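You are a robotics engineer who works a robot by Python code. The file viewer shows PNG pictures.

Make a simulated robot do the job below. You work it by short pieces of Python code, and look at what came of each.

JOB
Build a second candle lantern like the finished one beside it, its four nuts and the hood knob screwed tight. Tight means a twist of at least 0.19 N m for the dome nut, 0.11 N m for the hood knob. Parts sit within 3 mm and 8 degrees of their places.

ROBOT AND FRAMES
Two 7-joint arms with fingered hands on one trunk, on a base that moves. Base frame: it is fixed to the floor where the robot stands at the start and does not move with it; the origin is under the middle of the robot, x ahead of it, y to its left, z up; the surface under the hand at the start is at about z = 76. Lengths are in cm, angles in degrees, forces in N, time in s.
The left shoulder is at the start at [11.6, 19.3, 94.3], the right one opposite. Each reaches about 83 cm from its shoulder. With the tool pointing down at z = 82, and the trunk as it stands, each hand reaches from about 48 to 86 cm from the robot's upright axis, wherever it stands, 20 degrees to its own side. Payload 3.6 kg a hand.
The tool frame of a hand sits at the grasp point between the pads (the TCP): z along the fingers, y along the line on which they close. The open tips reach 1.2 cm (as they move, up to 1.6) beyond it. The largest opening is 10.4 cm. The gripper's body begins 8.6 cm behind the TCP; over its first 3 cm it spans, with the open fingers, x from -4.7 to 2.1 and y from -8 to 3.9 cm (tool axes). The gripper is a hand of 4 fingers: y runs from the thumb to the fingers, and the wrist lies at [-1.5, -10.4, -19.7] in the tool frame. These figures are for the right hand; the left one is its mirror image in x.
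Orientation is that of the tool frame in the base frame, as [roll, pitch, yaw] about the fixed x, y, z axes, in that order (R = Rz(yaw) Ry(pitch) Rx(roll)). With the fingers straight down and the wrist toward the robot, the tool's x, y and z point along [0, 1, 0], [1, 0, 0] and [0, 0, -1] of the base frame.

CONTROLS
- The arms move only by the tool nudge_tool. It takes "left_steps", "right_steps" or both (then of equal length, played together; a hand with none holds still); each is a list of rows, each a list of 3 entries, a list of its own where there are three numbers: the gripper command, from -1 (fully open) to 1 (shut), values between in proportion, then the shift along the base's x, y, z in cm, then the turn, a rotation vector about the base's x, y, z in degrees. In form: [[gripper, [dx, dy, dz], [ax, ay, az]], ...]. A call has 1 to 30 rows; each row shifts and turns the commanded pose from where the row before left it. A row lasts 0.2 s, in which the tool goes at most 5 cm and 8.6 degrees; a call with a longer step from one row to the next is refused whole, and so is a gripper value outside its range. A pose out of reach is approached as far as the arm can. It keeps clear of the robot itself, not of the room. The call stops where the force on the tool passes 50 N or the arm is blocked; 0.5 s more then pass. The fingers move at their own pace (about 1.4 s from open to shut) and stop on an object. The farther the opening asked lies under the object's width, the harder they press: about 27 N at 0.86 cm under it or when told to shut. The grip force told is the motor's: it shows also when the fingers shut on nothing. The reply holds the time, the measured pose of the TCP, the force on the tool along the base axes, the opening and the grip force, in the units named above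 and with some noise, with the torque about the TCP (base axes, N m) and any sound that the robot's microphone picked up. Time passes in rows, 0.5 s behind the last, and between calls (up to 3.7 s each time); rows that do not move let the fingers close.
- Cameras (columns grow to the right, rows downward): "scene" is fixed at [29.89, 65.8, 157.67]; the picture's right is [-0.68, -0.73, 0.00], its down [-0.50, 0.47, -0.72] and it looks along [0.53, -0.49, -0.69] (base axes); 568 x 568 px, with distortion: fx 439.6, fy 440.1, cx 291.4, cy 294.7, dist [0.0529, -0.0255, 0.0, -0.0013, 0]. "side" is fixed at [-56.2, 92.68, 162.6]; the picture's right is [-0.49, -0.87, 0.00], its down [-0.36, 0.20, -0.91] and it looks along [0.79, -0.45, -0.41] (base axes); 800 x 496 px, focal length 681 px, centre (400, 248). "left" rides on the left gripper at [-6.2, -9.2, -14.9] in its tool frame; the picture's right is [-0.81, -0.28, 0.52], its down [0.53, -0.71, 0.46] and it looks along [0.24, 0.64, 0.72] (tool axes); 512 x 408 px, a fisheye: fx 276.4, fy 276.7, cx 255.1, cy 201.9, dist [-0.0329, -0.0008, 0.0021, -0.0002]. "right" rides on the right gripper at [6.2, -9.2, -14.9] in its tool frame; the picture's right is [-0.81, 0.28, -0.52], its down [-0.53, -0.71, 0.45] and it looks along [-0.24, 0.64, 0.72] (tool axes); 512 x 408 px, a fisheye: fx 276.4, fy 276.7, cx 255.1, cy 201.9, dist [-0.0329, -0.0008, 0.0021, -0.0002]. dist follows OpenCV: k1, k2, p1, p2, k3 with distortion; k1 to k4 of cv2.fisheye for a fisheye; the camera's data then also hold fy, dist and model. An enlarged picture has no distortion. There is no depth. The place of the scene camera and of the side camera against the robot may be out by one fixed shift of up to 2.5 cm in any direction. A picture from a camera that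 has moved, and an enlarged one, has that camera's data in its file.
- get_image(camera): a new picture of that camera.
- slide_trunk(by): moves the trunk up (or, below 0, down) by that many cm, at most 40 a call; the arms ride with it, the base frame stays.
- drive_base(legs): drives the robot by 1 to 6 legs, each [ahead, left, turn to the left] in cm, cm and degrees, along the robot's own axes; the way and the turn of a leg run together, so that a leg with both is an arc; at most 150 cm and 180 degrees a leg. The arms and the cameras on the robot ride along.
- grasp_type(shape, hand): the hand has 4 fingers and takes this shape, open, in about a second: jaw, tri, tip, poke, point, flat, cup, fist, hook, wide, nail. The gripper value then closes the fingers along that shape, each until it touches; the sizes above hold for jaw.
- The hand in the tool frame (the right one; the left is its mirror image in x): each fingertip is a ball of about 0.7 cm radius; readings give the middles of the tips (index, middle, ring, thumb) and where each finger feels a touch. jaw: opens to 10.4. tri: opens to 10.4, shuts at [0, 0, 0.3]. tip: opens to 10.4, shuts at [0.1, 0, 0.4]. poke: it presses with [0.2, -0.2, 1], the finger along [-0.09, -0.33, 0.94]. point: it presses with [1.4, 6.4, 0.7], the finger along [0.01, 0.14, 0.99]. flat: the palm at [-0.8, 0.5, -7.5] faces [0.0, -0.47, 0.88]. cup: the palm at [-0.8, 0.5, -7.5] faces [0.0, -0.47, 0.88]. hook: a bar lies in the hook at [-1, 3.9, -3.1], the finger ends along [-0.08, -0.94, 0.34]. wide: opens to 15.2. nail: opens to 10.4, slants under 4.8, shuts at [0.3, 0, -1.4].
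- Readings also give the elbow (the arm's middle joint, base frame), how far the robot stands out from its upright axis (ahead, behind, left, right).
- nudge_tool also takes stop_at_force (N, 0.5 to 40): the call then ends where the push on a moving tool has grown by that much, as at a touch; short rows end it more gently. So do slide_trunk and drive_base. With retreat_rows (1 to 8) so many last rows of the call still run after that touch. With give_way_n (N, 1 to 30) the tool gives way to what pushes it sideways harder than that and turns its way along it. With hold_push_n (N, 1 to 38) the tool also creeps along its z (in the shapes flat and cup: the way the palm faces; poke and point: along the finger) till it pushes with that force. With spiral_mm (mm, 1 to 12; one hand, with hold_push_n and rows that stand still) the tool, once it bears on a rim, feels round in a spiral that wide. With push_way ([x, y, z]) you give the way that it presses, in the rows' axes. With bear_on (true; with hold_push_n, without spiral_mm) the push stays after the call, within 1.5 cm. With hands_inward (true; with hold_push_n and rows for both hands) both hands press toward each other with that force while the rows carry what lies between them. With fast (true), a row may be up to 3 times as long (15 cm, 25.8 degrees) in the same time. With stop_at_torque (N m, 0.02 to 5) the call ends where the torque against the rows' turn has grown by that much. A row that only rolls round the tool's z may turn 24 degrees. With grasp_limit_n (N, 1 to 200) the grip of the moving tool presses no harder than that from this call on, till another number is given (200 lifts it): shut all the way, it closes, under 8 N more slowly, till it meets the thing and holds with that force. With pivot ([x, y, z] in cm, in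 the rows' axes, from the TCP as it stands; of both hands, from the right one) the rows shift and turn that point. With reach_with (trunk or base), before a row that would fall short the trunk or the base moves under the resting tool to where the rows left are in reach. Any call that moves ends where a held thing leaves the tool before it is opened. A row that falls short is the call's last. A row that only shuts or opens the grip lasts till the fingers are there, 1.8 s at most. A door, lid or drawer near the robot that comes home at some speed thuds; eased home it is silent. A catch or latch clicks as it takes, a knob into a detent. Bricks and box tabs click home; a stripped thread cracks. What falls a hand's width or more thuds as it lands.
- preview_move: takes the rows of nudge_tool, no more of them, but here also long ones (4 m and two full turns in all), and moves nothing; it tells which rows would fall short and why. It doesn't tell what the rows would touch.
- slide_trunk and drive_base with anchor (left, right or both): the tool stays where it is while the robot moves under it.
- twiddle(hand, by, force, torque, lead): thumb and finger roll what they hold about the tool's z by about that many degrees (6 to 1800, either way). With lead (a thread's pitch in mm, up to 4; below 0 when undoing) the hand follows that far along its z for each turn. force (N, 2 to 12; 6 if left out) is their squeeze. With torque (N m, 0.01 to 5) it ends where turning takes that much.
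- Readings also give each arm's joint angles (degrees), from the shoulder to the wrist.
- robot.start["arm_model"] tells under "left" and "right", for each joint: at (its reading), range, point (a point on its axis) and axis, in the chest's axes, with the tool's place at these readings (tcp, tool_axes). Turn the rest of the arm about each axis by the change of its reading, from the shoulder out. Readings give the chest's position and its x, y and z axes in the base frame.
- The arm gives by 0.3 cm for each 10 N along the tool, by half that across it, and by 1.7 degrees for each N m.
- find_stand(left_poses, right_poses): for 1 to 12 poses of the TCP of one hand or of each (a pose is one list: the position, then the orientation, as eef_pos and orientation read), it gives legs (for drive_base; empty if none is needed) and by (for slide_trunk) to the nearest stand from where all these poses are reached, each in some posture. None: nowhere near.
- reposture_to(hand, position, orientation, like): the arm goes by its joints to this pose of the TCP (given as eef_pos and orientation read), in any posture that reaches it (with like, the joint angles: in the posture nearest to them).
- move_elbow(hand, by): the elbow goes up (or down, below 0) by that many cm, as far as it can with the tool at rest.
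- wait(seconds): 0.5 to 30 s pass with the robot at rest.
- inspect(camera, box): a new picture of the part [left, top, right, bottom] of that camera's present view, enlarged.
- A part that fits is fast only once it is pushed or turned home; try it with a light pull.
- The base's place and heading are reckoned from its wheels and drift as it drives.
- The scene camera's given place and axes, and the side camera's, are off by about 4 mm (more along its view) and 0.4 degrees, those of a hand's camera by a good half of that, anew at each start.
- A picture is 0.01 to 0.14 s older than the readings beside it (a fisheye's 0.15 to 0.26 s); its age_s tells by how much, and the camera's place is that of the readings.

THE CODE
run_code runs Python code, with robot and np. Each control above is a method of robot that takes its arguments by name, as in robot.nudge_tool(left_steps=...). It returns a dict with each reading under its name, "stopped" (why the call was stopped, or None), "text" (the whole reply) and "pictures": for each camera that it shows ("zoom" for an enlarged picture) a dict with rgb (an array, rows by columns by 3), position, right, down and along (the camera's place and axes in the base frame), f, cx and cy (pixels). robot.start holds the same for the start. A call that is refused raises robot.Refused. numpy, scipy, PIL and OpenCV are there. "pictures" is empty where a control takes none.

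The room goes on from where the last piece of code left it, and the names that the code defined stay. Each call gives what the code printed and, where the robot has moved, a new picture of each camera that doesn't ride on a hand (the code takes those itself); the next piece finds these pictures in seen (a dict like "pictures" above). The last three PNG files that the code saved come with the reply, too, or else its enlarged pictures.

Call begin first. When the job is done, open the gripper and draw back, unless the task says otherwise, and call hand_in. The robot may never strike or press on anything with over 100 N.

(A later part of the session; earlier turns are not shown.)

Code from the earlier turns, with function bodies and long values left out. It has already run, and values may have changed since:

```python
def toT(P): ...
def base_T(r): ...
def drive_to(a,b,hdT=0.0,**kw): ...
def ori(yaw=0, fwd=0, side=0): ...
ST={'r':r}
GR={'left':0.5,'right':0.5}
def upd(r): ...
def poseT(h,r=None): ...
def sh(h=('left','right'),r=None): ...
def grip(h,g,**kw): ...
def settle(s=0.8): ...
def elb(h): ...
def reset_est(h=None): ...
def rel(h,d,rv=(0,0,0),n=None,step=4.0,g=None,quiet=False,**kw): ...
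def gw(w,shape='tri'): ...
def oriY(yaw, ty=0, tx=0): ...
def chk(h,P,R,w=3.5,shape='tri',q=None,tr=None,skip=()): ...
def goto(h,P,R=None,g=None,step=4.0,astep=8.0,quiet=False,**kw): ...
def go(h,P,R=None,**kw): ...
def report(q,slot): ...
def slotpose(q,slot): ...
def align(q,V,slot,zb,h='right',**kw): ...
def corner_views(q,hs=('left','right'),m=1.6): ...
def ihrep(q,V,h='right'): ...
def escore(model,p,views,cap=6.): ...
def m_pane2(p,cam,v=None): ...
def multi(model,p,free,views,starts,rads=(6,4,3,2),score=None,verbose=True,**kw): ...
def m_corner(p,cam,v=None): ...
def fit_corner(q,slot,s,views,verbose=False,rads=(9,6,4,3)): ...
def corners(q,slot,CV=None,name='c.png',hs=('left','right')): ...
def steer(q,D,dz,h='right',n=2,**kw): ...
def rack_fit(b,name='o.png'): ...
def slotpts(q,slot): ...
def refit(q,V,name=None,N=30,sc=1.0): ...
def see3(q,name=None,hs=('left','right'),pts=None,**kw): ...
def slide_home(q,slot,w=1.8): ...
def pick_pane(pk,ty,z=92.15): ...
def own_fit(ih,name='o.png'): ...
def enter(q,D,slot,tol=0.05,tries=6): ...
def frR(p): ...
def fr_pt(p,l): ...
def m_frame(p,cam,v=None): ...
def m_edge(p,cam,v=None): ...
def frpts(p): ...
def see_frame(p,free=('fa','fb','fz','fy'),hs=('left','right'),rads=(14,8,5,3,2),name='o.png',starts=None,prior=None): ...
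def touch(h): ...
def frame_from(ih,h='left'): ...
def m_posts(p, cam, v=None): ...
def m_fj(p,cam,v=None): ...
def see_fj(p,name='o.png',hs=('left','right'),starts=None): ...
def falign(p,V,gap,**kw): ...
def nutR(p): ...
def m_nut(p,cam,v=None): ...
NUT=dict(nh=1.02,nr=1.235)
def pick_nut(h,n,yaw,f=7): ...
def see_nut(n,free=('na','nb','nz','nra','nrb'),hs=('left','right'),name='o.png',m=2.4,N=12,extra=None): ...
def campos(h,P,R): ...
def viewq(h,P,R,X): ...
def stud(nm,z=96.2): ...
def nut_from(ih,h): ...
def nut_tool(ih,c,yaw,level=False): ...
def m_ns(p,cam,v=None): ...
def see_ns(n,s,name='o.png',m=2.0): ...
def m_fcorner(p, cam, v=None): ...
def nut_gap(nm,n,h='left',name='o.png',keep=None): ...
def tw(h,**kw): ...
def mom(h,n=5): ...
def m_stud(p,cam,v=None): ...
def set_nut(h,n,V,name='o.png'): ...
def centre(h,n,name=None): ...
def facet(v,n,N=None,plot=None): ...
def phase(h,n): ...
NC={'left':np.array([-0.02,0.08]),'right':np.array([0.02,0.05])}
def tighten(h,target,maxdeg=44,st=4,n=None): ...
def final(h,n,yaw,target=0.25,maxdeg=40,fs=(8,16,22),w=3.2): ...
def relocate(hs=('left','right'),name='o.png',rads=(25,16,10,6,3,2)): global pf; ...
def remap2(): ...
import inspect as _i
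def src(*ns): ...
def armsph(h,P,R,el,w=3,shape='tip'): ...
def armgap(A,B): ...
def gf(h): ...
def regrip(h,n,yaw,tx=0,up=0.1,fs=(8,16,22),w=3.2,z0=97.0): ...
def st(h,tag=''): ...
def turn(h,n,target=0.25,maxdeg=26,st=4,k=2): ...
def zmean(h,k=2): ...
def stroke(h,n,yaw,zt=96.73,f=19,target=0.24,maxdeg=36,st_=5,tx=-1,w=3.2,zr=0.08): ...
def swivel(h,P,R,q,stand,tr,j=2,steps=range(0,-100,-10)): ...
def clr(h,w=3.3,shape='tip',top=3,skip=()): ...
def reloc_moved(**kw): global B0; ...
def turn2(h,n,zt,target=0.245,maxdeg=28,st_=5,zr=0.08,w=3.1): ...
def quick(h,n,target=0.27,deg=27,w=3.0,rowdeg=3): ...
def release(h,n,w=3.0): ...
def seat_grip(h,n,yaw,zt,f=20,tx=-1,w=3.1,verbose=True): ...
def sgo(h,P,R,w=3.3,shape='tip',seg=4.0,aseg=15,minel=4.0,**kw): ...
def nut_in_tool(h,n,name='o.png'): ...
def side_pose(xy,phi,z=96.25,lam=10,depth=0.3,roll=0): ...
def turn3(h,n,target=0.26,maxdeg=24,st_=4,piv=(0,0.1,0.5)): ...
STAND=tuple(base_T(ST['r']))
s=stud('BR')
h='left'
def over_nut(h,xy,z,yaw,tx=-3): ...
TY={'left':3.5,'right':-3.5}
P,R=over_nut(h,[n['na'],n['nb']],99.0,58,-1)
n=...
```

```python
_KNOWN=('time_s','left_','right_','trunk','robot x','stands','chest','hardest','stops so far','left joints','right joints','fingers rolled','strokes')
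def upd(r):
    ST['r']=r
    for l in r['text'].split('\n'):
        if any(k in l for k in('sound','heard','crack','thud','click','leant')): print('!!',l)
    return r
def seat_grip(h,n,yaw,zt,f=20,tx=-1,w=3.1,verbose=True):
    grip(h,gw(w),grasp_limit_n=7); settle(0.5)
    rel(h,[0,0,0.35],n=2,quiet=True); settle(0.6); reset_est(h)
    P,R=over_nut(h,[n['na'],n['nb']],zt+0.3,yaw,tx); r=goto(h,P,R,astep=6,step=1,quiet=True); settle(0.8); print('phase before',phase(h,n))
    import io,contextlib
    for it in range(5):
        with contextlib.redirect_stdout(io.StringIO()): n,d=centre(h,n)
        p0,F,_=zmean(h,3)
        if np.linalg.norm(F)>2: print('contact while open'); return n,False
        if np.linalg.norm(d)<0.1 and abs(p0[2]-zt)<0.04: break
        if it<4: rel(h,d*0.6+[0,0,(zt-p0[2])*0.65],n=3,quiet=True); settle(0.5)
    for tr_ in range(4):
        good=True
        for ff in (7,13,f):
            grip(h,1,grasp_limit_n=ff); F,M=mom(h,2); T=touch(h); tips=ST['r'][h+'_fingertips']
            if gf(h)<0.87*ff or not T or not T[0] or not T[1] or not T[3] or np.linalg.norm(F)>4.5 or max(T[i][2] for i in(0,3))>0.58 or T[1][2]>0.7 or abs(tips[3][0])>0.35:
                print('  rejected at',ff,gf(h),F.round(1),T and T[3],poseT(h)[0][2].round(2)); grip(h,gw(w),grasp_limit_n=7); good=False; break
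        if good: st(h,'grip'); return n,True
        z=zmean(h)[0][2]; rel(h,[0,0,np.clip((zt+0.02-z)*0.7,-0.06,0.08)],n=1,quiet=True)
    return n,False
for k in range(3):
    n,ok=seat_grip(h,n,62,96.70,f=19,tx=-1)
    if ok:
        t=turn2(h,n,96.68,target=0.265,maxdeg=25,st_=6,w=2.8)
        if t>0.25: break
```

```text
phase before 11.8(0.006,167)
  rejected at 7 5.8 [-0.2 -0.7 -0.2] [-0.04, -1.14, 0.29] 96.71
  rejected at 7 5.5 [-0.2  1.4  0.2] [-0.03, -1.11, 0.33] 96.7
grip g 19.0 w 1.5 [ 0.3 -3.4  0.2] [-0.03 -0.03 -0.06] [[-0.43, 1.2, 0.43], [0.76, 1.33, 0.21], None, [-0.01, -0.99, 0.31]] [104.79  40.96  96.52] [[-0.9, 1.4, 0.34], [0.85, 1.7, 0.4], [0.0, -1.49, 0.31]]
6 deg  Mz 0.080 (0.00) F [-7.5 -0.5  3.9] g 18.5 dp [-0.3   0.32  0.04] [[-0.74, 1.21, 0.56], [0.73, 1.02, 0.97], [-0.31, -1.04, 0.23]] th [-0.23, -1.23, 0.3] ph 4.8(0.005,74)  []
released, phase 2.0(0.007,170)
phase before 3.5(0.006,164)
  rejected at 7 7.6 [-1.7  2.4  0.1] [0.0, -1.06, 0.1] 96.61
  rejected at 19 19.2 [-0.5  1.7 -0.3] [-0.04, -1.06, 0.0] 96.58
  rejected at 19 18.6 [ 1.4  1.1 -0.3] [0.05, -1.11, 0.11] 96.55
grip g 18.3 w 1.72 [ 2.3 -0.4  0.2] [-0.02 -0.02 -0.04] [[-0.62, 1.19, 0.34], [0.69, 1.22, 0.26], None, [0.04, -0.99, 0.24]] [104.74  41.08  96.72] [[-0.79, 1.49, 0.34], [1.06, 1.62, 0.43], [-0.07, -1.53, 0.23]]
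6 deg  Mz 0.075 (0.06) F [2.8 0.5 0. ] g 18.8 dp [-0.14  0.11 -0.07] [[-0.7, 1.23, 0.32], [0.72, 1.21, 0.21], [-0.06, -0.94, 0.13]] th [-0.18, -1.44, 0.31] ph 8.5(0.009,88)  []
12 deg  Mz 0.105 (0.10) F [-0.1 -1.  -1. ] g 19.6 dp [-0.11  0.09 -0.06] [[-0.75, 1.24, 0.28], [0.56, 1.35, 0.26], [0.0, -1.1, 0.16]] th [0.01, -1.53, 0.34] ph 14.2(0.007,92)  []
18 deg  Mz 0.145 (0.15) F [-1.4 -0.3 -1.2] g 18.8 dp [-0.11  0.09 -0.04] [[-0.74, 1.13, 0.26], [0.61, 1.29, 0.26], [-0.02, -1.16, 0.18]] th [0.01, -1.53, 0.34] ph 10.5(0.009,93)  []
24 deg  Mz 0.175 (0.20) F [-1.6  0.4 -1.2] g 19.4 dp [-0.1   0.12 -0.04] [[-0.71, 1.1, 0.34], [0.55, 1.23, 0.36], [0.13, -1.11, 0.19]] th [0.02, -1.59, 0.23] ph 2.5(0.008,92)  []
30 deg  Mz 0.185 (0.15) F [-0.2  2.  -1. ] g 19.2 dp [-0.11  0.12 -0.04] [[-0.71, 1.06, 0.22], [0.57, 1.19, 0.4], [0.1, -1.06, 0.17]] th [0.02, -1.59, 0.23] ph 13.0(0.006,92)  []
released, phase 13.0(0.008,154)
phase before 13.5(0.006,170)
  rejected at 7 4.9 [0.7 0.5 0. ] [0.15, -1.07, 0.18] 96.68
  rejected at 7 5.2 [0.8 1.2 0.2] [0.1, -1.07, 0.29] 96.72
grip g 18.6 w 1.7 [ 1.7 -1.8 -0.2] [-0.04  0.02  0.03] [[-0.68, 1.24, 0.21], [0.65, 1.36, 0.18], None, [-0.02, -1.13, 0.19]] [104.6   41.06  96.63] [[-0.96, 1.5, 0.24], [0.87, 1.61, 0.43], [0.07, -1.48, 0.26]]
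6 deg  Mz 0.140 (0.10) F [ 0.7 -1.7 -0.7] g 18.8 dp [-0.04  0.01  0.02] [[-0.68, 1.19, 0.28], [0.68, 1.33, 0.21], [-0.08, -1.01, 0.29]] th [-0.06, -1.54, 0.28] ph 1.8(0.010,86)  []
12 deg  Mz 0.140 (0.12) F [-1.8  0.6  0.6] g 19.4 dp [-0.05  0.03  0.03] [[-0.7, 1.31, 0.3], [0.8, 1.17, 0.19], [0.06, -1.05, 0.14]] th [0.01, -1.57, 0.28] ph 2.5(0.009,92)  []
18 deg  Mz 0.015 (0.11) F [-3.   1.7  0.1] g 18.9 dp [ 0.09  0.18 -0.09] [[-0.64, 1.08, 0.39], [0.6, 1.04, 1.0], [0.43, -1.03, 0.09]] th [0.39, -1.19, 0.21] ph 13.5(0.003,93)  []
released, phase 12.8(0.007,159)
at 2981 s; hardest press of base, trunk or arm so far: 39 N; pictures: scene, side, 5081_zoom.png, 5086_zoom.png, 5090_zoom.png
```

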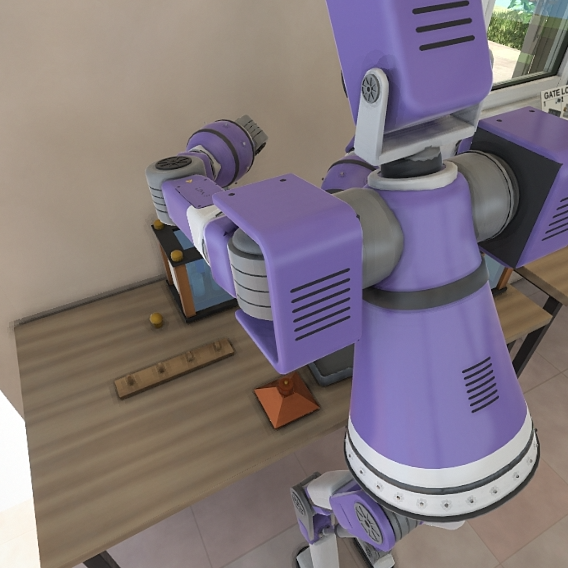

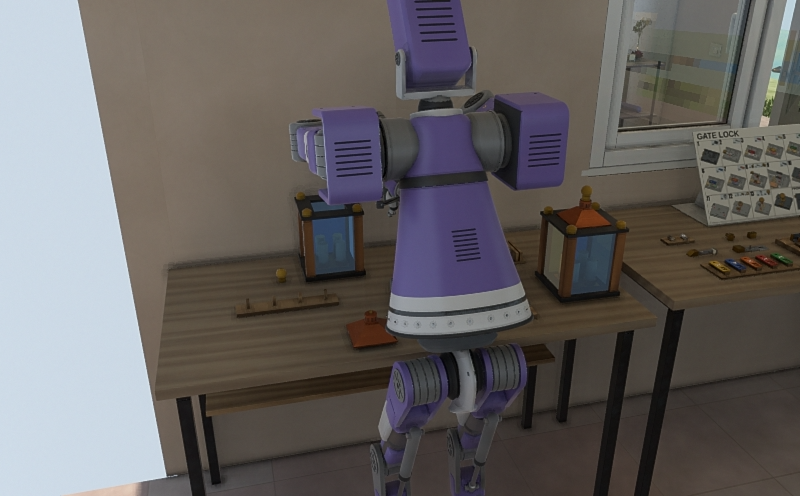

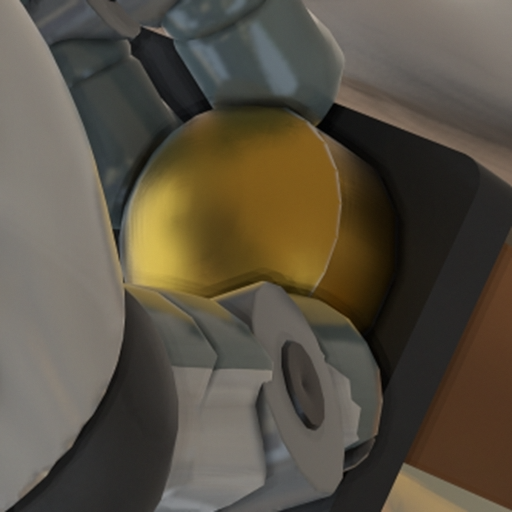

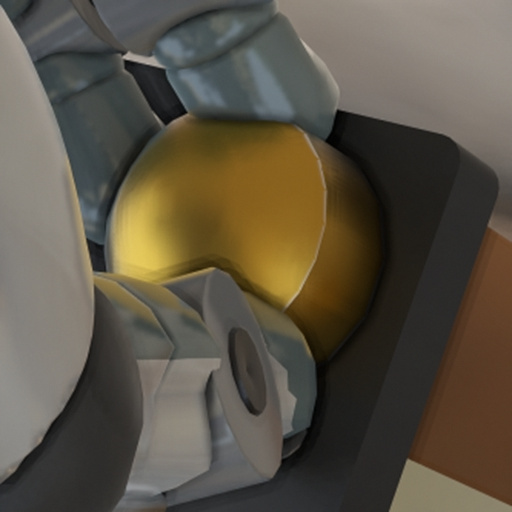

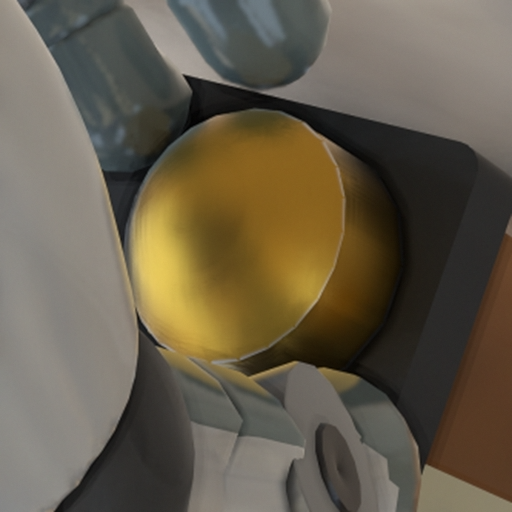

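```python
exec(_i.getsource(seat_grip).replace("if good: st(h,'grip'); return n,True","""if good and zmean(h,3)[0][2]<zt-0.095: print('  rejected, low'); grip(h,gw(w),grasp_limit_n=7); good=False
        if good: st(h,'grip'); return n,True"""))
NC['left']=np.array([0.0,0.03])
for k in range(4):
    n,ok=seat_grip(h,n,62,96.73,f=20,tx=-1.3)
    if ok:
        t=turn2(h,n,96.70,target=0.26,maxdeg=27,st_=6,w=2.8)
        if t>0.245: break
```

```text
phase before 12.8(0.006,170)
  rejected, low
  rejected at 7 5.9 [-0.  -1.  -0.1] [0.12, -1.1, 0.27] 96.71
  rejected at 7 4.8 [0.5 0.4 0.3] [0.07, -1.05, 0.27] 96.7
grip g 20.3 w 1.51 [0.8 0.  0.4] [ 0.03 -0.    0.02] [[-0.59, 1.12, 0.29], [0.58, 1.29, 0.21], None, [0.01, -1.15, 0.14]] [104.79  41.17  96.71] [[-0.86, 1.4, 0.37], [0.99, 1.54, 0.35], [-0.01, -1.57, 0.23]]
6 deg  Mz 0.155 (0.12) F [-1.1  2.9  0.1] g 20.4 dp [-0.05  0.03  0.06] [[-0.84, 1.02, 0.33], [0.58, 1.18, 0.4], [-0.12, -1.21, 0.33]] th [-0.27, -1.55, 0.31] ph 0.0(0.009,83)  []
12 deg  Mz 0.160 (0.15) F [ 1.4  2.2 -0.3] g 19.7 dp [ 0.06 -0.08  0.04] [[-0.68, 0.98, 0.26], [0.79, 1.16, 0.36], [-0.02, -1.14, 0.33]] th [-0.03, -1.58, 0.34] ph 13.2(0.005,69)  []
18 deg  Mz 0.165 (0.15) F [-0.5 -1.7  1.5] g 19.9 dp [ 0.04 -0.05 -0.  ] [[-0.67, 0.94, 0.32], [0.68, 1.19, 0.44], [-0.02, -1.08, 0.33]] th [0.01, -1.57, 0.33] ph 12.8(0.008,79)  []
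24 deg  Mz 0.235 (0.21) F [ 0.  -0.1  0.4] g 20.4 dp [ 0.02 -0.06 -0.01] [[-0.69, 0.99, 0.28], [0.68, 1.21, 0.45], [0.03, -1.13, 0.33]] th [0.02, -1.46, 0.28] ph 8.2(0.006,76)  []
28 deg  Mz 0.155 (0.20) F [ 1.  -3.1 -0.4] g 20.1 dp [-0.07 -0.17  0.03] [[-0.61, 0.97, 0.27], [0.67, 1.16, 0.37], [0.15, -1.1, 0.24]] th [0.17, -1.58, 0.27] ph 4.5(0.004,77)  []
released, phase 5.0(0.008,156)
phase before 5.2(0.005,162)
  rejected at 7 4.8 [0.3 0.2 0. ] [0.07, -1.19, 0.15] 96.72
grip g 19.7 w 1.24 [ 2.9 -0.3  0.4] [0.04 0.01 0.  ] [[-0.67, 1.06, 0.3], [0.68, 1.18, 0.36], None, [0.11, -1.03, 0.2]] [104.75  41.12  96.72] [[-0.92, 1.24, 0.4], [0.79, 1.54, 0.4], [0.01, -1.51, 0.21]]
6 deg  Mz 0.100 (0.07) F [ 1.5 -1.1 -0.1] g 20.0 dp [ 0.    0.09 -0.07] [[-0.65, 0.82, 0.3], [0.71, 1.13, 0.53], [-0.1, -1.21, 0.2]] th [-0.17, -1.49, 0.34] ph 4.8(0.004,74)  []
12 deg  Mz 0.185 (0.20) F [ 0.5 -0.1 -2.8] g 20.0 dp [ 0.04  0.09 -0.07] [[-0.79, 0.87, 0.36], [0.76, 1.08, 0.51], [-0.07, -1.24, 0.19]] th [-0.17, -1.49, 0.34] ph 6.8(0.002,71)  []
18 deg  Mz 0.165 (0.14) F [ 3.9 -4.1  0.4] g 19.7 dp [ 0.08 -0.11 -0.1 ] [[-0.68, 0.7, 0.22], [0.49, 1.19, 1.26], [0.13, -1.11, 0.2]] th [0.1, -1.25, 0.15] ph 14.2(0.002,59)  []
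24 deg  Mz 0.260 (0.22) F [ 2.2 -3.9  0.6] g 20.0 dp [0.03 0.06 0.06] [[-0.75, 0.8, 0.34], [0.39, 1.23, 1.22], [0.02, -1.2, 0.17]] th [-0.12, -1.43, 0.37] ph 14.5(0.002,54)  []
28 deg  Mz 0.125 (0.14) F [ 2.9 -5.5 -0.2] g 20.7 dp [ 0.09 -0.25 -0.02] [[-0.45, 0.76, 0.76], [1.08, 0.99, 1.03], [0.41, -1.16, 0.09]] th [0.16, -1.18, 0.21] ph 12.2(0.002,42)  []
released, phase 9.8(0.008,143)
at 3084 s; hardest press of base, trunk or arm so far: 39 N; pictures: scene, side, 5313_zoom.png, 5318_zoom.png, 5322_zoom.png
```

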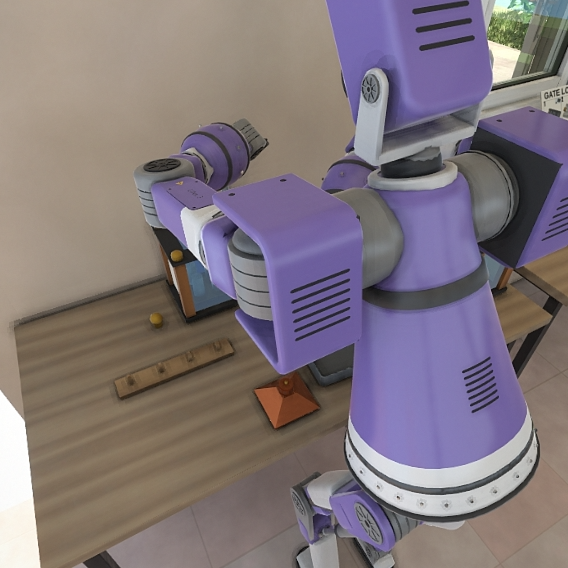

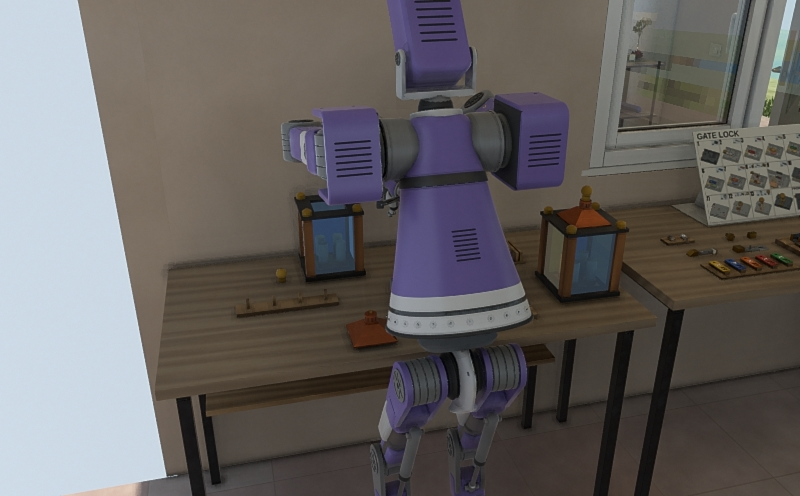

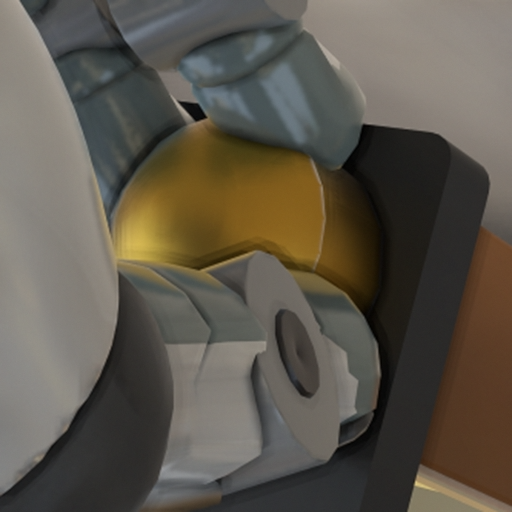

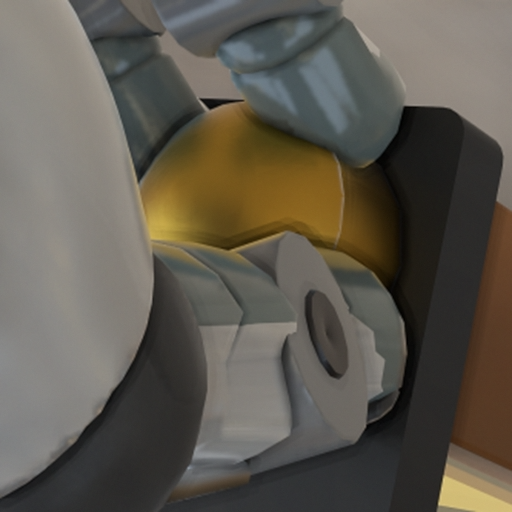

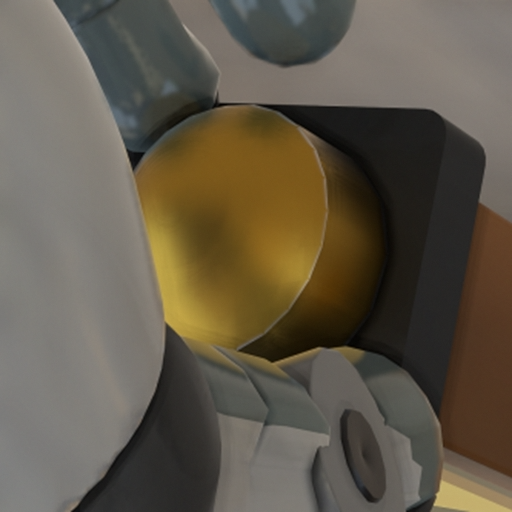

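```python
def turn4(h,n,zt,target=0.25,maxdeg=27,st_=6,w=2.8):
    p0,F,_=zmean(h); p=p0.copy(); p0[2]=zt; tot=0; last=0; best=0; clean=True
    while tot<maxdeg:
        s_=st_ if last<target-0.05 else st_*0.6
        dz=0.04 if (p[2]<zt-0.06 and F[2]>-1.0) else (-0.04 if (p[2]>zt+0.05 or F[2]<-2) else 0)
        r=rel(h,[0,0,dz],[0,0,-s_],n=2,quiet=True,stop_at_torque=0.2); tot+=s_; m0=toT(r[h+'_moment'])[2]; z1=poseT(h)[0]
        p,F,M=zmean(h); p=(2*p+z1)/3; last=(2*M[2]+m0)/3; T=touch(h); th=ST['r'][h+'_fingertips'][3]
        clean=bool(T and T[0] and T[1] and T[3] and max(T[i][2] for i in(0,1,3))<0.8 and th[1]<-1.38)
        if clean: best=max(best,last)
        print('%.0f deg  Mz %.3f F'%(tot,last),F.round(1),'g',gf(h),'dz %.2f'%(p-p0)[2],T and [T[i] and T[i][2] for i in(0,1,3)],'th',th,'ph',phase(h,n),'clean' if clean else 'FOLD')
        if last>target or not clean or np.linalg.norm(F)>6.5 or abs(th[0])>0.5: break
    grip(h,gw(w)); settle(0.5); print('released, phase',phase(h,n)); return best,clean
for k in range(4):
    n,ok=seat_grip(h,n,62,96.74,f=21,tx=-1.3)
    if ok:
        t,c=turn4(h,n,96.72)
        if t>0.235 and c: break
```

```text
phase before 9.0(0.006,165)
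grip g 20.8 w 1.61 [-0.7 -0.3  0.5] [-0.03  0.01 -0.02] [[-0.7, 1.1, 0.41], [0.83, 1.08, 0.29], None, [-0.15, -1.11, 0.16]] [104.77  41.25  96.71] [[-0.83, 1.55, 0.4], [0.94, 1.54, 0.4], [0.0, -1.64, 0.27]]
6 deg  Mz 0.013 F [-1.5  1.7 -0.5] g 21.0 dz -0.14 [0.69, 1.09, -0.08] th [-0.37, -1.22, 0.2] ph 13.8(0.011,68) FOLD
released, phase 1.8(0.008,155)
phase before 3.8(0.007,160)
  rejected at 7 4.9 [-0.2 -0.1  0.2] [-0.05, -1.09, 0.18] 96.69
  rejected at 13 9.0 [1.6 0.7 0.1] [0.0, -1.0, 0.16] 96.68
  rejected at 7 4.2 [ 1.3  1.1 -0.2] [0.09, -1.07, 0.17] 96.71
  rejected at 7 5.4 [0.7 1.  0. ] [0.06, -1.01, 0.12] 96.73
phase before 3.5(0.007,170)
  rejected, low
  rejected at 7 5.0 [ 0.9  1.  -0.4] [0.07, -1.28, 0.23] 96.75
  rejected at 7 5.0 [ 0.1 -0.1  0.5] [0.0, -1.22, 0.12] 96.65
  rejected, low
phase before 4.8(0.006,170)
grip g 21.1 w 1.46 [ 4.3 -2.8 -0.2] [-0.01  0.02 -0.03] [[-0.57, 1.07, 0.28], [0.81, 1.17, 0.35], None, [0.09, -1.05, 0.3]] [104.81  41.07  96.74] [[-0.9, 1.37, 0.39], [1.02, 1.59, 0.36], [0.0, -1.58, 0.28]]
6 deg  Mz 0.090 F [ 2.3 -1.9 -0.2] g 20.4 dz 0.04 [0.26, 0.25, 0.2] th [-0.18, -1.66, 0.32] ph 6.0(0.007,78) clean
12 deg  Mz 0.140 F [ 3.1 -1.7 -0.5] g 21.3 dz 0.13 [0.22, 0.26, 0.23] th [-0.2, -1.6, 0.33] ph 7.5(0.009,74) clean
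18 deg  Mz -0.000 F [ 4.  -2.7  0.2] g 21.1 dz -0.16 [0.62, 0.95, 0.09] th [0.07, -1.27, 0.21] ph 7.2(0.002,57) FOLD
released, phase 6.8(0.008,151)
at 3235 s; hardest press of base, trunk or arm so far: 39 N; pictures: scene, side, 5659_zoom.png, 5664_zoom.png, 5668_zoom.png
```

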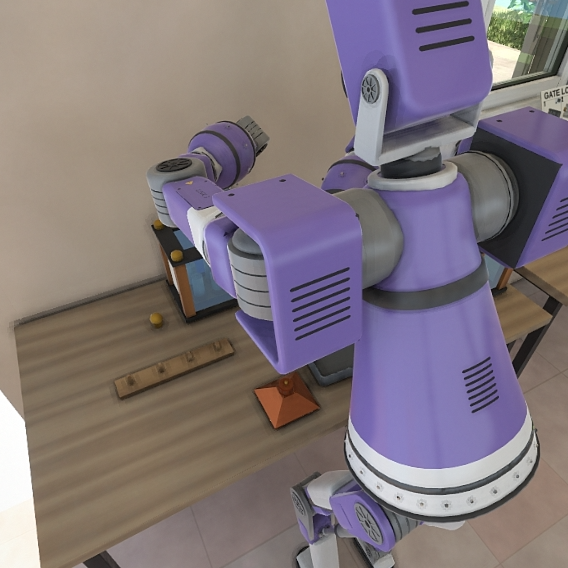

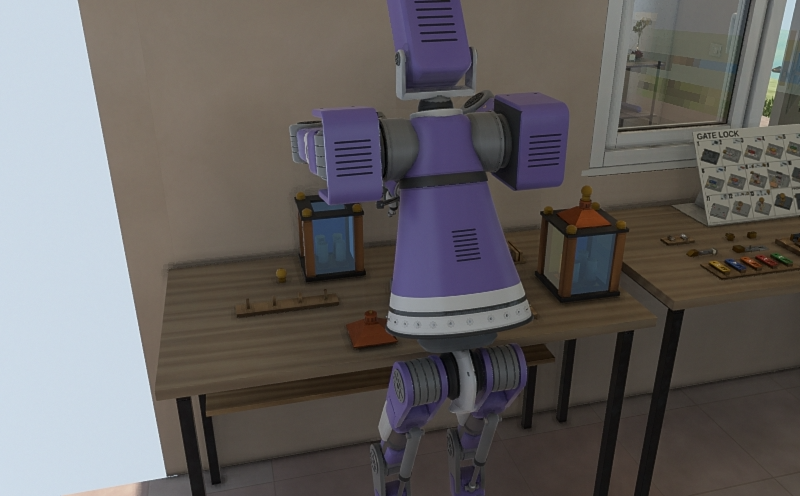

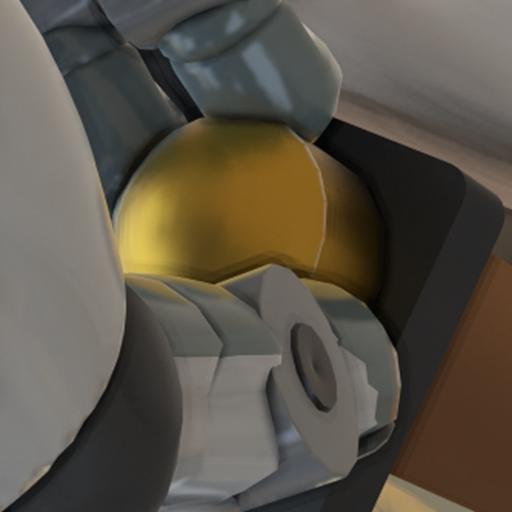

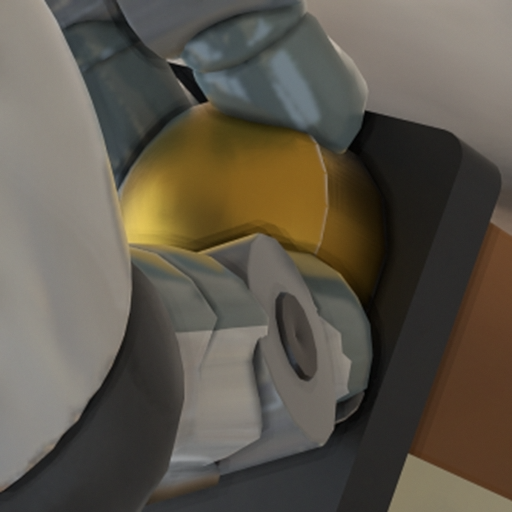

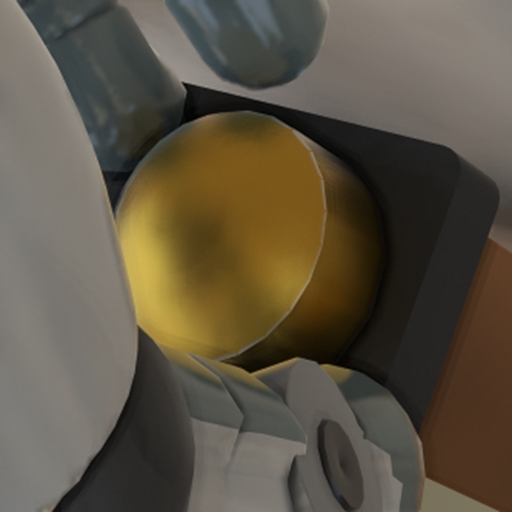

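```python
def seat_pos(h,n,yaw,zt,tx=-1.3,w=3.1,ws=(1.6,1.25,0.92,0.6),fmin=17.5):
    import io,contextlib
    grip(h,gw(w),grasp_limit_n=26); settle(0.5)
    rel(h,[0,0,0.35],n=2,quiet=True); settle(0.6); reset_est(h)
    P,R=over_nut(h,[n['na'],n['nb']],zt+0.3,yaw,tx); r=goto(h,P,R,astep=6,step=1,quiet=True); settle(0.8); print('phase before',phase(h,n))
    for it in range(5):
        with contextlib.redirect_stdout(io.StringIO()): n,d=centre(h,n)
        p0,F,_=zmean(h,3)
        if np.linalg.norm(F)>2: print('contact while open'); return n,False
        if np.linalg.norm(d)<0.1 and abs(p0[2]-zt)<0.04: break
        if it<4: rel(h,d*0.6+[0,0,(zt-p0[2])*0.65],n=3,quiet=True); settle(0.5)
    for x in ws:
        grip(h,gw(x)); F,T=st(h,str(x))
        if np.linalg.norm(F)>4.5 or (T and T[1] and T[1][2]>0.8): grip(h,gw(w)); print('bad'); return n,False
        if gf(h)>=fmin: break
    return n,True
n,ok=seat_pos(h,n,62,96.70)
if ok: t,c=turn4(h,n,96.70)
```

```text
phase before 7.2(0.007,164)
1.6 g 6.3 w 1.93 [-0.6  0.3  0. ] [ 0.   -0.01  0.02] [[-0.53, 1.2, 0.21], [0.57, 1.22, 0.32], None, [0.06, -1.06, 0.18]] [104.83  41.08  96.62] [[-0.83, 1.55, 0.42], [0.88, 1.7, 0.43], [0.02, -1.64, 0.32]]
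1.25 g 10.9 w 1.82 [-1.2 -2.2  0. ] [0.   0.   0.02] [[-0.51, 1.05, 0.22], [0.55, 1.16, 0.33], None, [0.05, -1.18, 0.2]] [104.86  41.24  96.65] [[-0.99, 1.39, 0.31], [0.86, 1.62, 0.34], [0.01, -1.68, 0.31]]
0.92 g 15.2 w 1.61 [-0.9 -0.6  0.2] [ 0.03 -0.01  0.03] [[-0.56, 0.99, 0.14], [0.61, 1.14, 0.28], None, [0.01, -1.2, 0.22]] [104.86  41.24  96.63] [[-0.82, 1.38, 0.32], [0.8, 1.62, 0.38], [-0.06, -1.6, 0.3]]
0.6 g 19.8 w 1.41 [-0.5 -2.4  0.2] [0.02 0.01 0.02] [[-0.52, 1.0, 0.26], [0.74, 1.18, 0.39], None, [0.12, -1.02, 0.22]] [104.85  41.15  96.78] [[-0.8, 1.19, 0.3], [0.87, 1.43, 0.46], [-0.06, -1.6, 0.3]]
6 deg  Mz -0.017 F [ 1.7 -2.1  0. ] g 12.6 dz 0.03 [0.53, 1.1, 0.25] th [-0.25, -1.19, 0.21] ph 9.0(0.003,48) FOLD
released, phase 7.8(0.008,148)
at 3260 s; hardest press of base, trunk or arm so far: 39 N; pictures: scene, side, 5700_zoom.png, 5722_zoom.png, 5726_zoom.png
```

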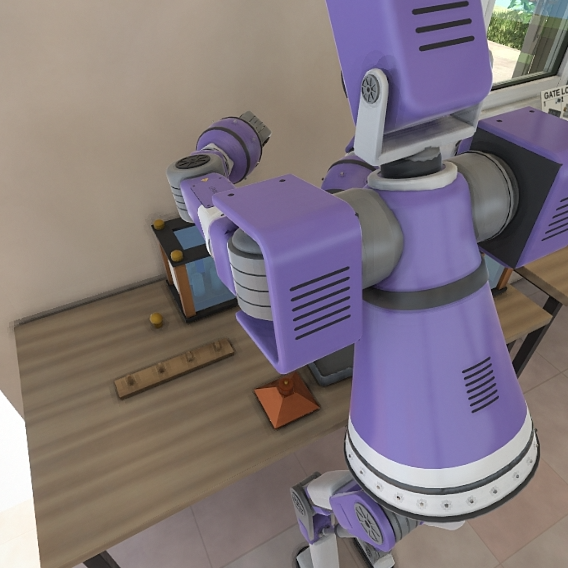

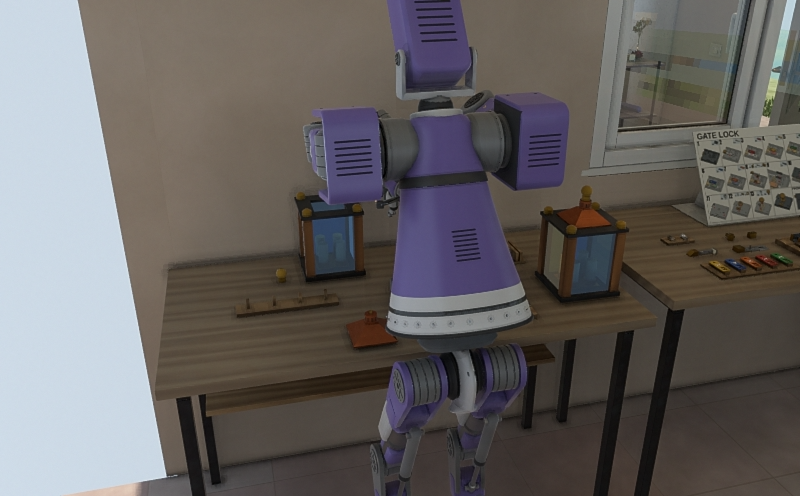

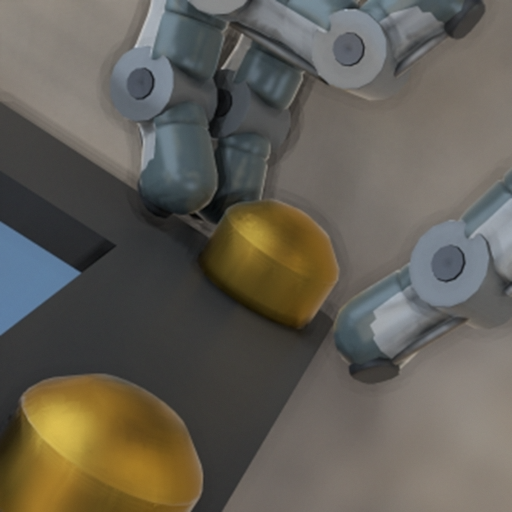

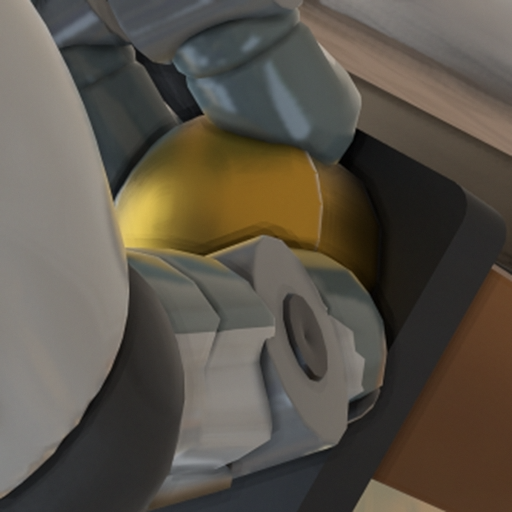

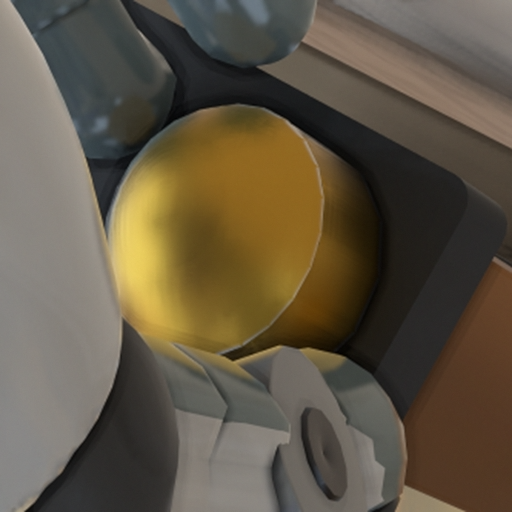

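```python
h='left'; grip(h,gw(3.0),grasp_limit_n=7); rel(h,[0,0,3],n=4,quiet=True,stop_at_force=4); settle(0.5); reset_est(h); go(h,[99,46,104],ori(40),step=2.5); go(h,[91,62,105],ori(-20,5,-5))
sgo('right',np.array([86,33,104.]),ori(10,15,0),step=3); sgo('right',np.array([91,30,105.]),ori(0,0,0),step=3)
r=upd(drive_to(41.6,53.5,anchor='both')); settle(); reset_est(); STAND=tuple(base_T(ST['r'])); print(STAND,elb('left'),elb('right'))
h='right'; upd(robot.grasp_type(shape='tri',hand=h)); GR[h]=-1; reset_est(h); grip(h,gw(3.1),grasp_limit_n=7)
sgo(h,np.array([97,39,103.]),ori(-40),step=3,shape='tri'); go('left',[90,66,106],ori(-35,5,-8)); settle(0.5)
V=relocate(name=None); s=stud('BR'); print(s); TY={'left':0,'right':0}
go('left',[85,60,102],ori(-15,20,0)); go('left',[84,51,99],ori(0,35,0),step=2.5); print(clr('left',3,'tri'))
for y in(-38,-42,-60,-66): print(y,chk(h,*over_nut(h,s,96.7,y,-1),3.0,'tri',skip=('rodBR','top')))
n=dict(NUT,na=s[0],nb=s[1],nz=95.38,nra=0,nrb=0)
P,R=over_nut(h,[n['na'],n['nb']],99.0,-48,-1); go(h,P,R,step=1.2,stop_at_force=3); settle(0.6); sh(h)
n,V=see_nut(n,name='o.png',m=2.4); print(n); n=dict(n,nra=0,nrb=0)
```

```text
right [ 86.08  32.9  103.98] [ 124   27 -115  133   35  -81  107] [ 74.32   2.95 131.15] [(9.1, 'rodFR', 24), (10.2, 'top', 24), (16.9, 'rodBR', 24)]
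right [ 91.11  30.1  105.  ] [ 127   31 -110  116   60  -71   93] [ 73.58   1.67 132.56] [(11.7, 'rodFR', 24), (12.5, 'top', 24), (13.4, 'wall', 26)]
drive None [41.95 54.01 -0.4 ]
(np.float64(41.9496290805951), np.float64(54.02414478731236), -0.40000000000000036) [ 68.67  95.14 121.23] [ 61.38   7.06 129.84]
right [ 97.07  39.01 102.99] [ 122   31 -111  100   63  -86  112] [ 74.16  20.46 130.4 ] [(5.5, 'rodFR', 23), (6.2, 'rodBR', 24), (6.6, 'top', 23)]
a=97.834(0.06) b=48.214(0.06) yaw=-1.481(0.10) fa=97.827(0.05) fb=48.190(0.05) fz=95.200(0.04) fy=-1.377(0.12) | n,med [(472, 0.55), (302, 0.63)]
[104.46  41.24  96.2 ]
[(4.3, 'rodFL', 28), (5.0, 'top', 24), (7.8, 'rodFR', 24)]
-38 (0.0, [115, 20, -114, 77, 60, -75, 105], [(0.4, 'wall', 30), (9.0, 'rodFR', 22), (9.7, 'rodBL', 22)])
-42 (0.0, [114, 18, -114, 75, 61, -77, 107], [(0.5, 'wall', 26), (9.1, 'rodFR', 22), (9.6, 'rodBL', 22)])
-60 (0.01, [113, 12, -113, 64, 67, -87, 116], [(1.2, 'wall', 26), (8.9, 'rodBL', 22), (9.8, 'rodFR', 33)])
-66 (0.0, [112, 9, -112, 59, 69, -89, 119], [(1.4, 'wall', 0), (8.7, 'rodBL', 22), (9.7, 'rodFR', 33)])
right t=3290 stop None T [104.41  41.15  99.18] rv [ -0.6  -1.2 -47.6] F [-0.2 -1.1 -0.2] M [ 0.01 -0.01  0.03] w 3.39 f 0.2 j [ 114   16 -112   72   63  -83  109]
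score 1.95 {'na': 104.36, 'nb': 41.22, 'nz': 95.38, 'nra': 3.41, 'nrb': 1.16}
{'nra': np.float64(3.405335209956767), 'nrb': np.float64(1.160609164500337), 'nh': 1.02, 'nr': 1.235, 'na': np.float64(104.36188224253), 'nb': np.float64(41.21567490338384), 'nz': np.float64(95.38161050856303)}
at 3290 s; hardest press of base, trunk or arm so far: 39 N; pictures: scene, side, o.png
```

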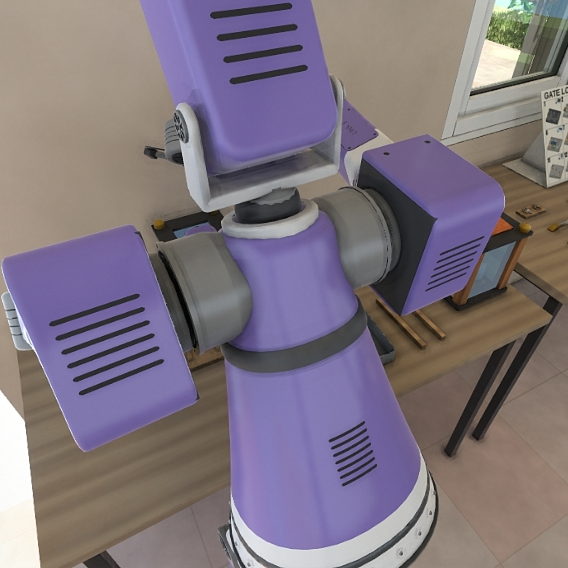

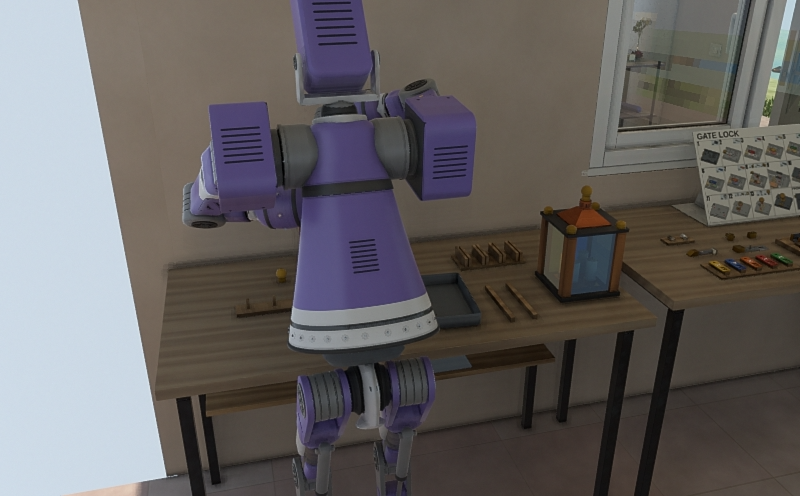

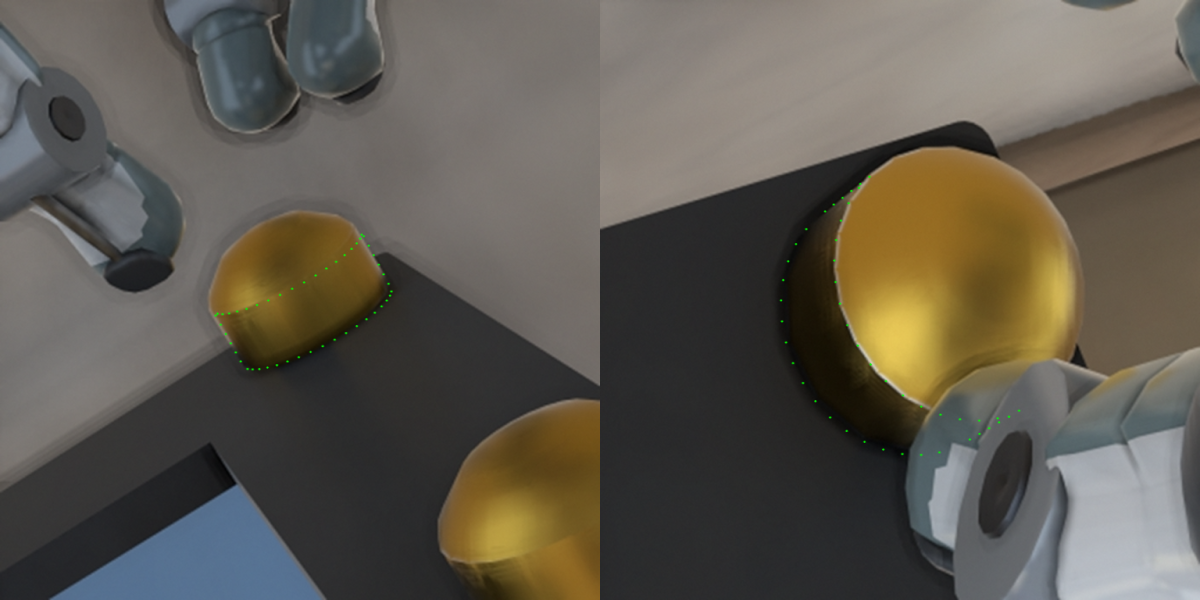

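```python
P,R=over_nut(h,[n['na'],n['nb']],97.0,-42,-1.3); go(h,P,R,step=0.6,astep=4,stop_at_force=3); settle(0.6)
n,d=centre(h,n); rel(h,d*0.6,n=2,quiet=True)
for i in range(10):
    rel(h,[0,0,-0.07],n=1,quiet=True); p,F,M=zmean(h); print(p[2].round(2),F[2].round(1),end=' | ')
    if F[2]>1.3: break
ztd=p[2]; print(touch(h))
NC['right']=np.array([0.02,0.02])
for k in range(3):
    n,ok=seat_grip(h,n,-40,ztd+0.13,f=20,tx=-1.3)
    if ok:
        t,c=turn4(h,n,ztd+0.12,maxdeg=24)
        if t>0.235 and c: break
```

```text
score 1.99 {'na': 104.51, 'nb': 41.18, 'nz': 95.52}
nut in tool [0.14 0.01 0.76] shift [0.05 0.11 0.  ]
96.88 0.1 | 96.88 0.2 | 96.83 0.2 | 96.74 0.4 | 96.73 0.0 | 96.68 1.4 | None
phase before 6.2(0.005,157)
  rejected at 13 9.0 [ 1.5 -0.6  0.5] [0.1, -1.16, 0.26] 96.81
grip g 20.0 w 1.6 [1.4 0.3 0.3] [0.01 0.02 0.04] [[0.69, 1.16, 0.42], [-0.68, 1.18, 0.42], None, [-0.03, -1.1, 0.39]] [104.48  41.23  96.88] [[0.95, 1.45, 0.37], [-0.84, 1.59, 0.27], [0.05, -1.65, 0.19]]
6 deg  Mz 0.080 F [ 2.4 -0.7  0.2] g 19.8 dz 0.09 [0.41, 0.5, 0.46] th [-0.14, -1.51, 0.18] ph 5.5(0.008,91) clean
12 deg  Mz 0.137 F [ 2.9 -1.4  1.3] g 20.4 dz 0.06 [0.42, 0.4, 0.32] th [-0.14, -1.51, 0.18] ph 6.0(0.008,95) clean
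18 deg  Mz 0.043 F [14.1 -1.1 -0.3] g 20.1 dz -0.06 [0.19, 0.3, 0.3] th [1.44, 0.05, -0.32] ph 9.2(0.002,68) FOLD
released, phase 5.5(0.009,111)
phase before 6.8(0.005,153)
  rejected at 13 12.4 [-2.1 -1.7  0.2] [0.04, -1.04, 0.16] 96.57
  rejected at 7 4.8 [-0.7  0.2 -0.2] [0.1, -1.2, 0.26] 96.82
grip g 20.1 w 1.52 [ 1.1 -0.1 -0.2] [ 0.02 -0.03  0.02] [[0.7, 1.07, 0.35], [-0.78, 1.04, 0.29], None, [-0.08, -1.26, 0.22]] [104.43  41.28  96.81] [[0.81, 1.53, 0.45], [-0.92, 1.36, 0.38], [-0.04, -1.7, 0.29]]
6 deg  Mz 0.027 F [ 0.8 -1.1  0.4] g 14.4 dz -0.11 [0.37, 0.27, 0.19] th [-0.05, -1.54, 0.26] ph 6.0(0.007,101) clean
12 deg  Mz 0.153 F [ 0.6  1.7 -2.6] g 20.2 dz -0.28 [0.28, 0.28, 0.19] th [0.0, -1.62, 0.18] ph 7.5(0.008,98) clean
18 deg  Mz 0.190 F [-2.  -0.1 -0.2] g 19.9 dz -0.19 [0.35, 0.38, 0.25] th [-0.04, -1.65, 0.26] ph 5.8(0.008,102) clean
24 deg  Mz 0.233 F [-5.  -0.5 -0.5] g 19.8 dz -0.08 [0.27, 0.59, 0.22] th [-0.04, -1.65, 0.26] ph 10.2(0.009,107) clean
released, phase 7.2(0.007,150)
phase before 6.8(0.005,152)
  rejected at 20 13.7 [0.4 0.  0.4] [-0.02, -1.2, 0.32] 96.86
grip g 20.6 w 1.5 [-0.  -0.2  0.2] [0.01 0.   0.  ] [[0.67, 1.1, 0.45], [-0.67, 1.1, 0.28], None, [0.07, -1.17, 0.2]] [104.52  41.26  96.79] [[1.03, 1.42, 0.43], [-0.92, 1.43, 0.47], [-0.01, -1.71, 0.28]]
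6 deg  Mz 0.080 F [-0.2 -0.2  0.2] g 19.8 dz -0.02 [0.44, 0.29, 0.21] th [-0.12, -1.67, 0.26] ph 5.2(0.006,96) clean
12 deg  Mz 0.183 F [ 0.1  1.5 -1.5] g 20.2 dz -0.03 [0.32, 0.3, 0.19] th [-0.12, -1.68, 0.31] ph 6.0(0.009,96) clean
18 deg  Mz 0.193 F [-1.9  0.1 -1.6] g 20.2 dz -0.07 [0.27, 0.24, 0.28] th [-0.08, -1.67, 0.33] ph 5.0(0.007,102) clean
24 deg  Mz 0.050 F [ 6.6 -4.6  4. ] g 20.3 dz 0.32 [None, 1.01, None] th [1.09, 0.21, -0.28] ph 7.0(0.007,152) FOLD
released, phase 8.8(0.009,95)
at 3435 s; hardest press of base, trunk or arm so far: 39 N; pictures: scene, side, 6091_zoom.png, 6096_zoom.png, 6100_zoom.png
```

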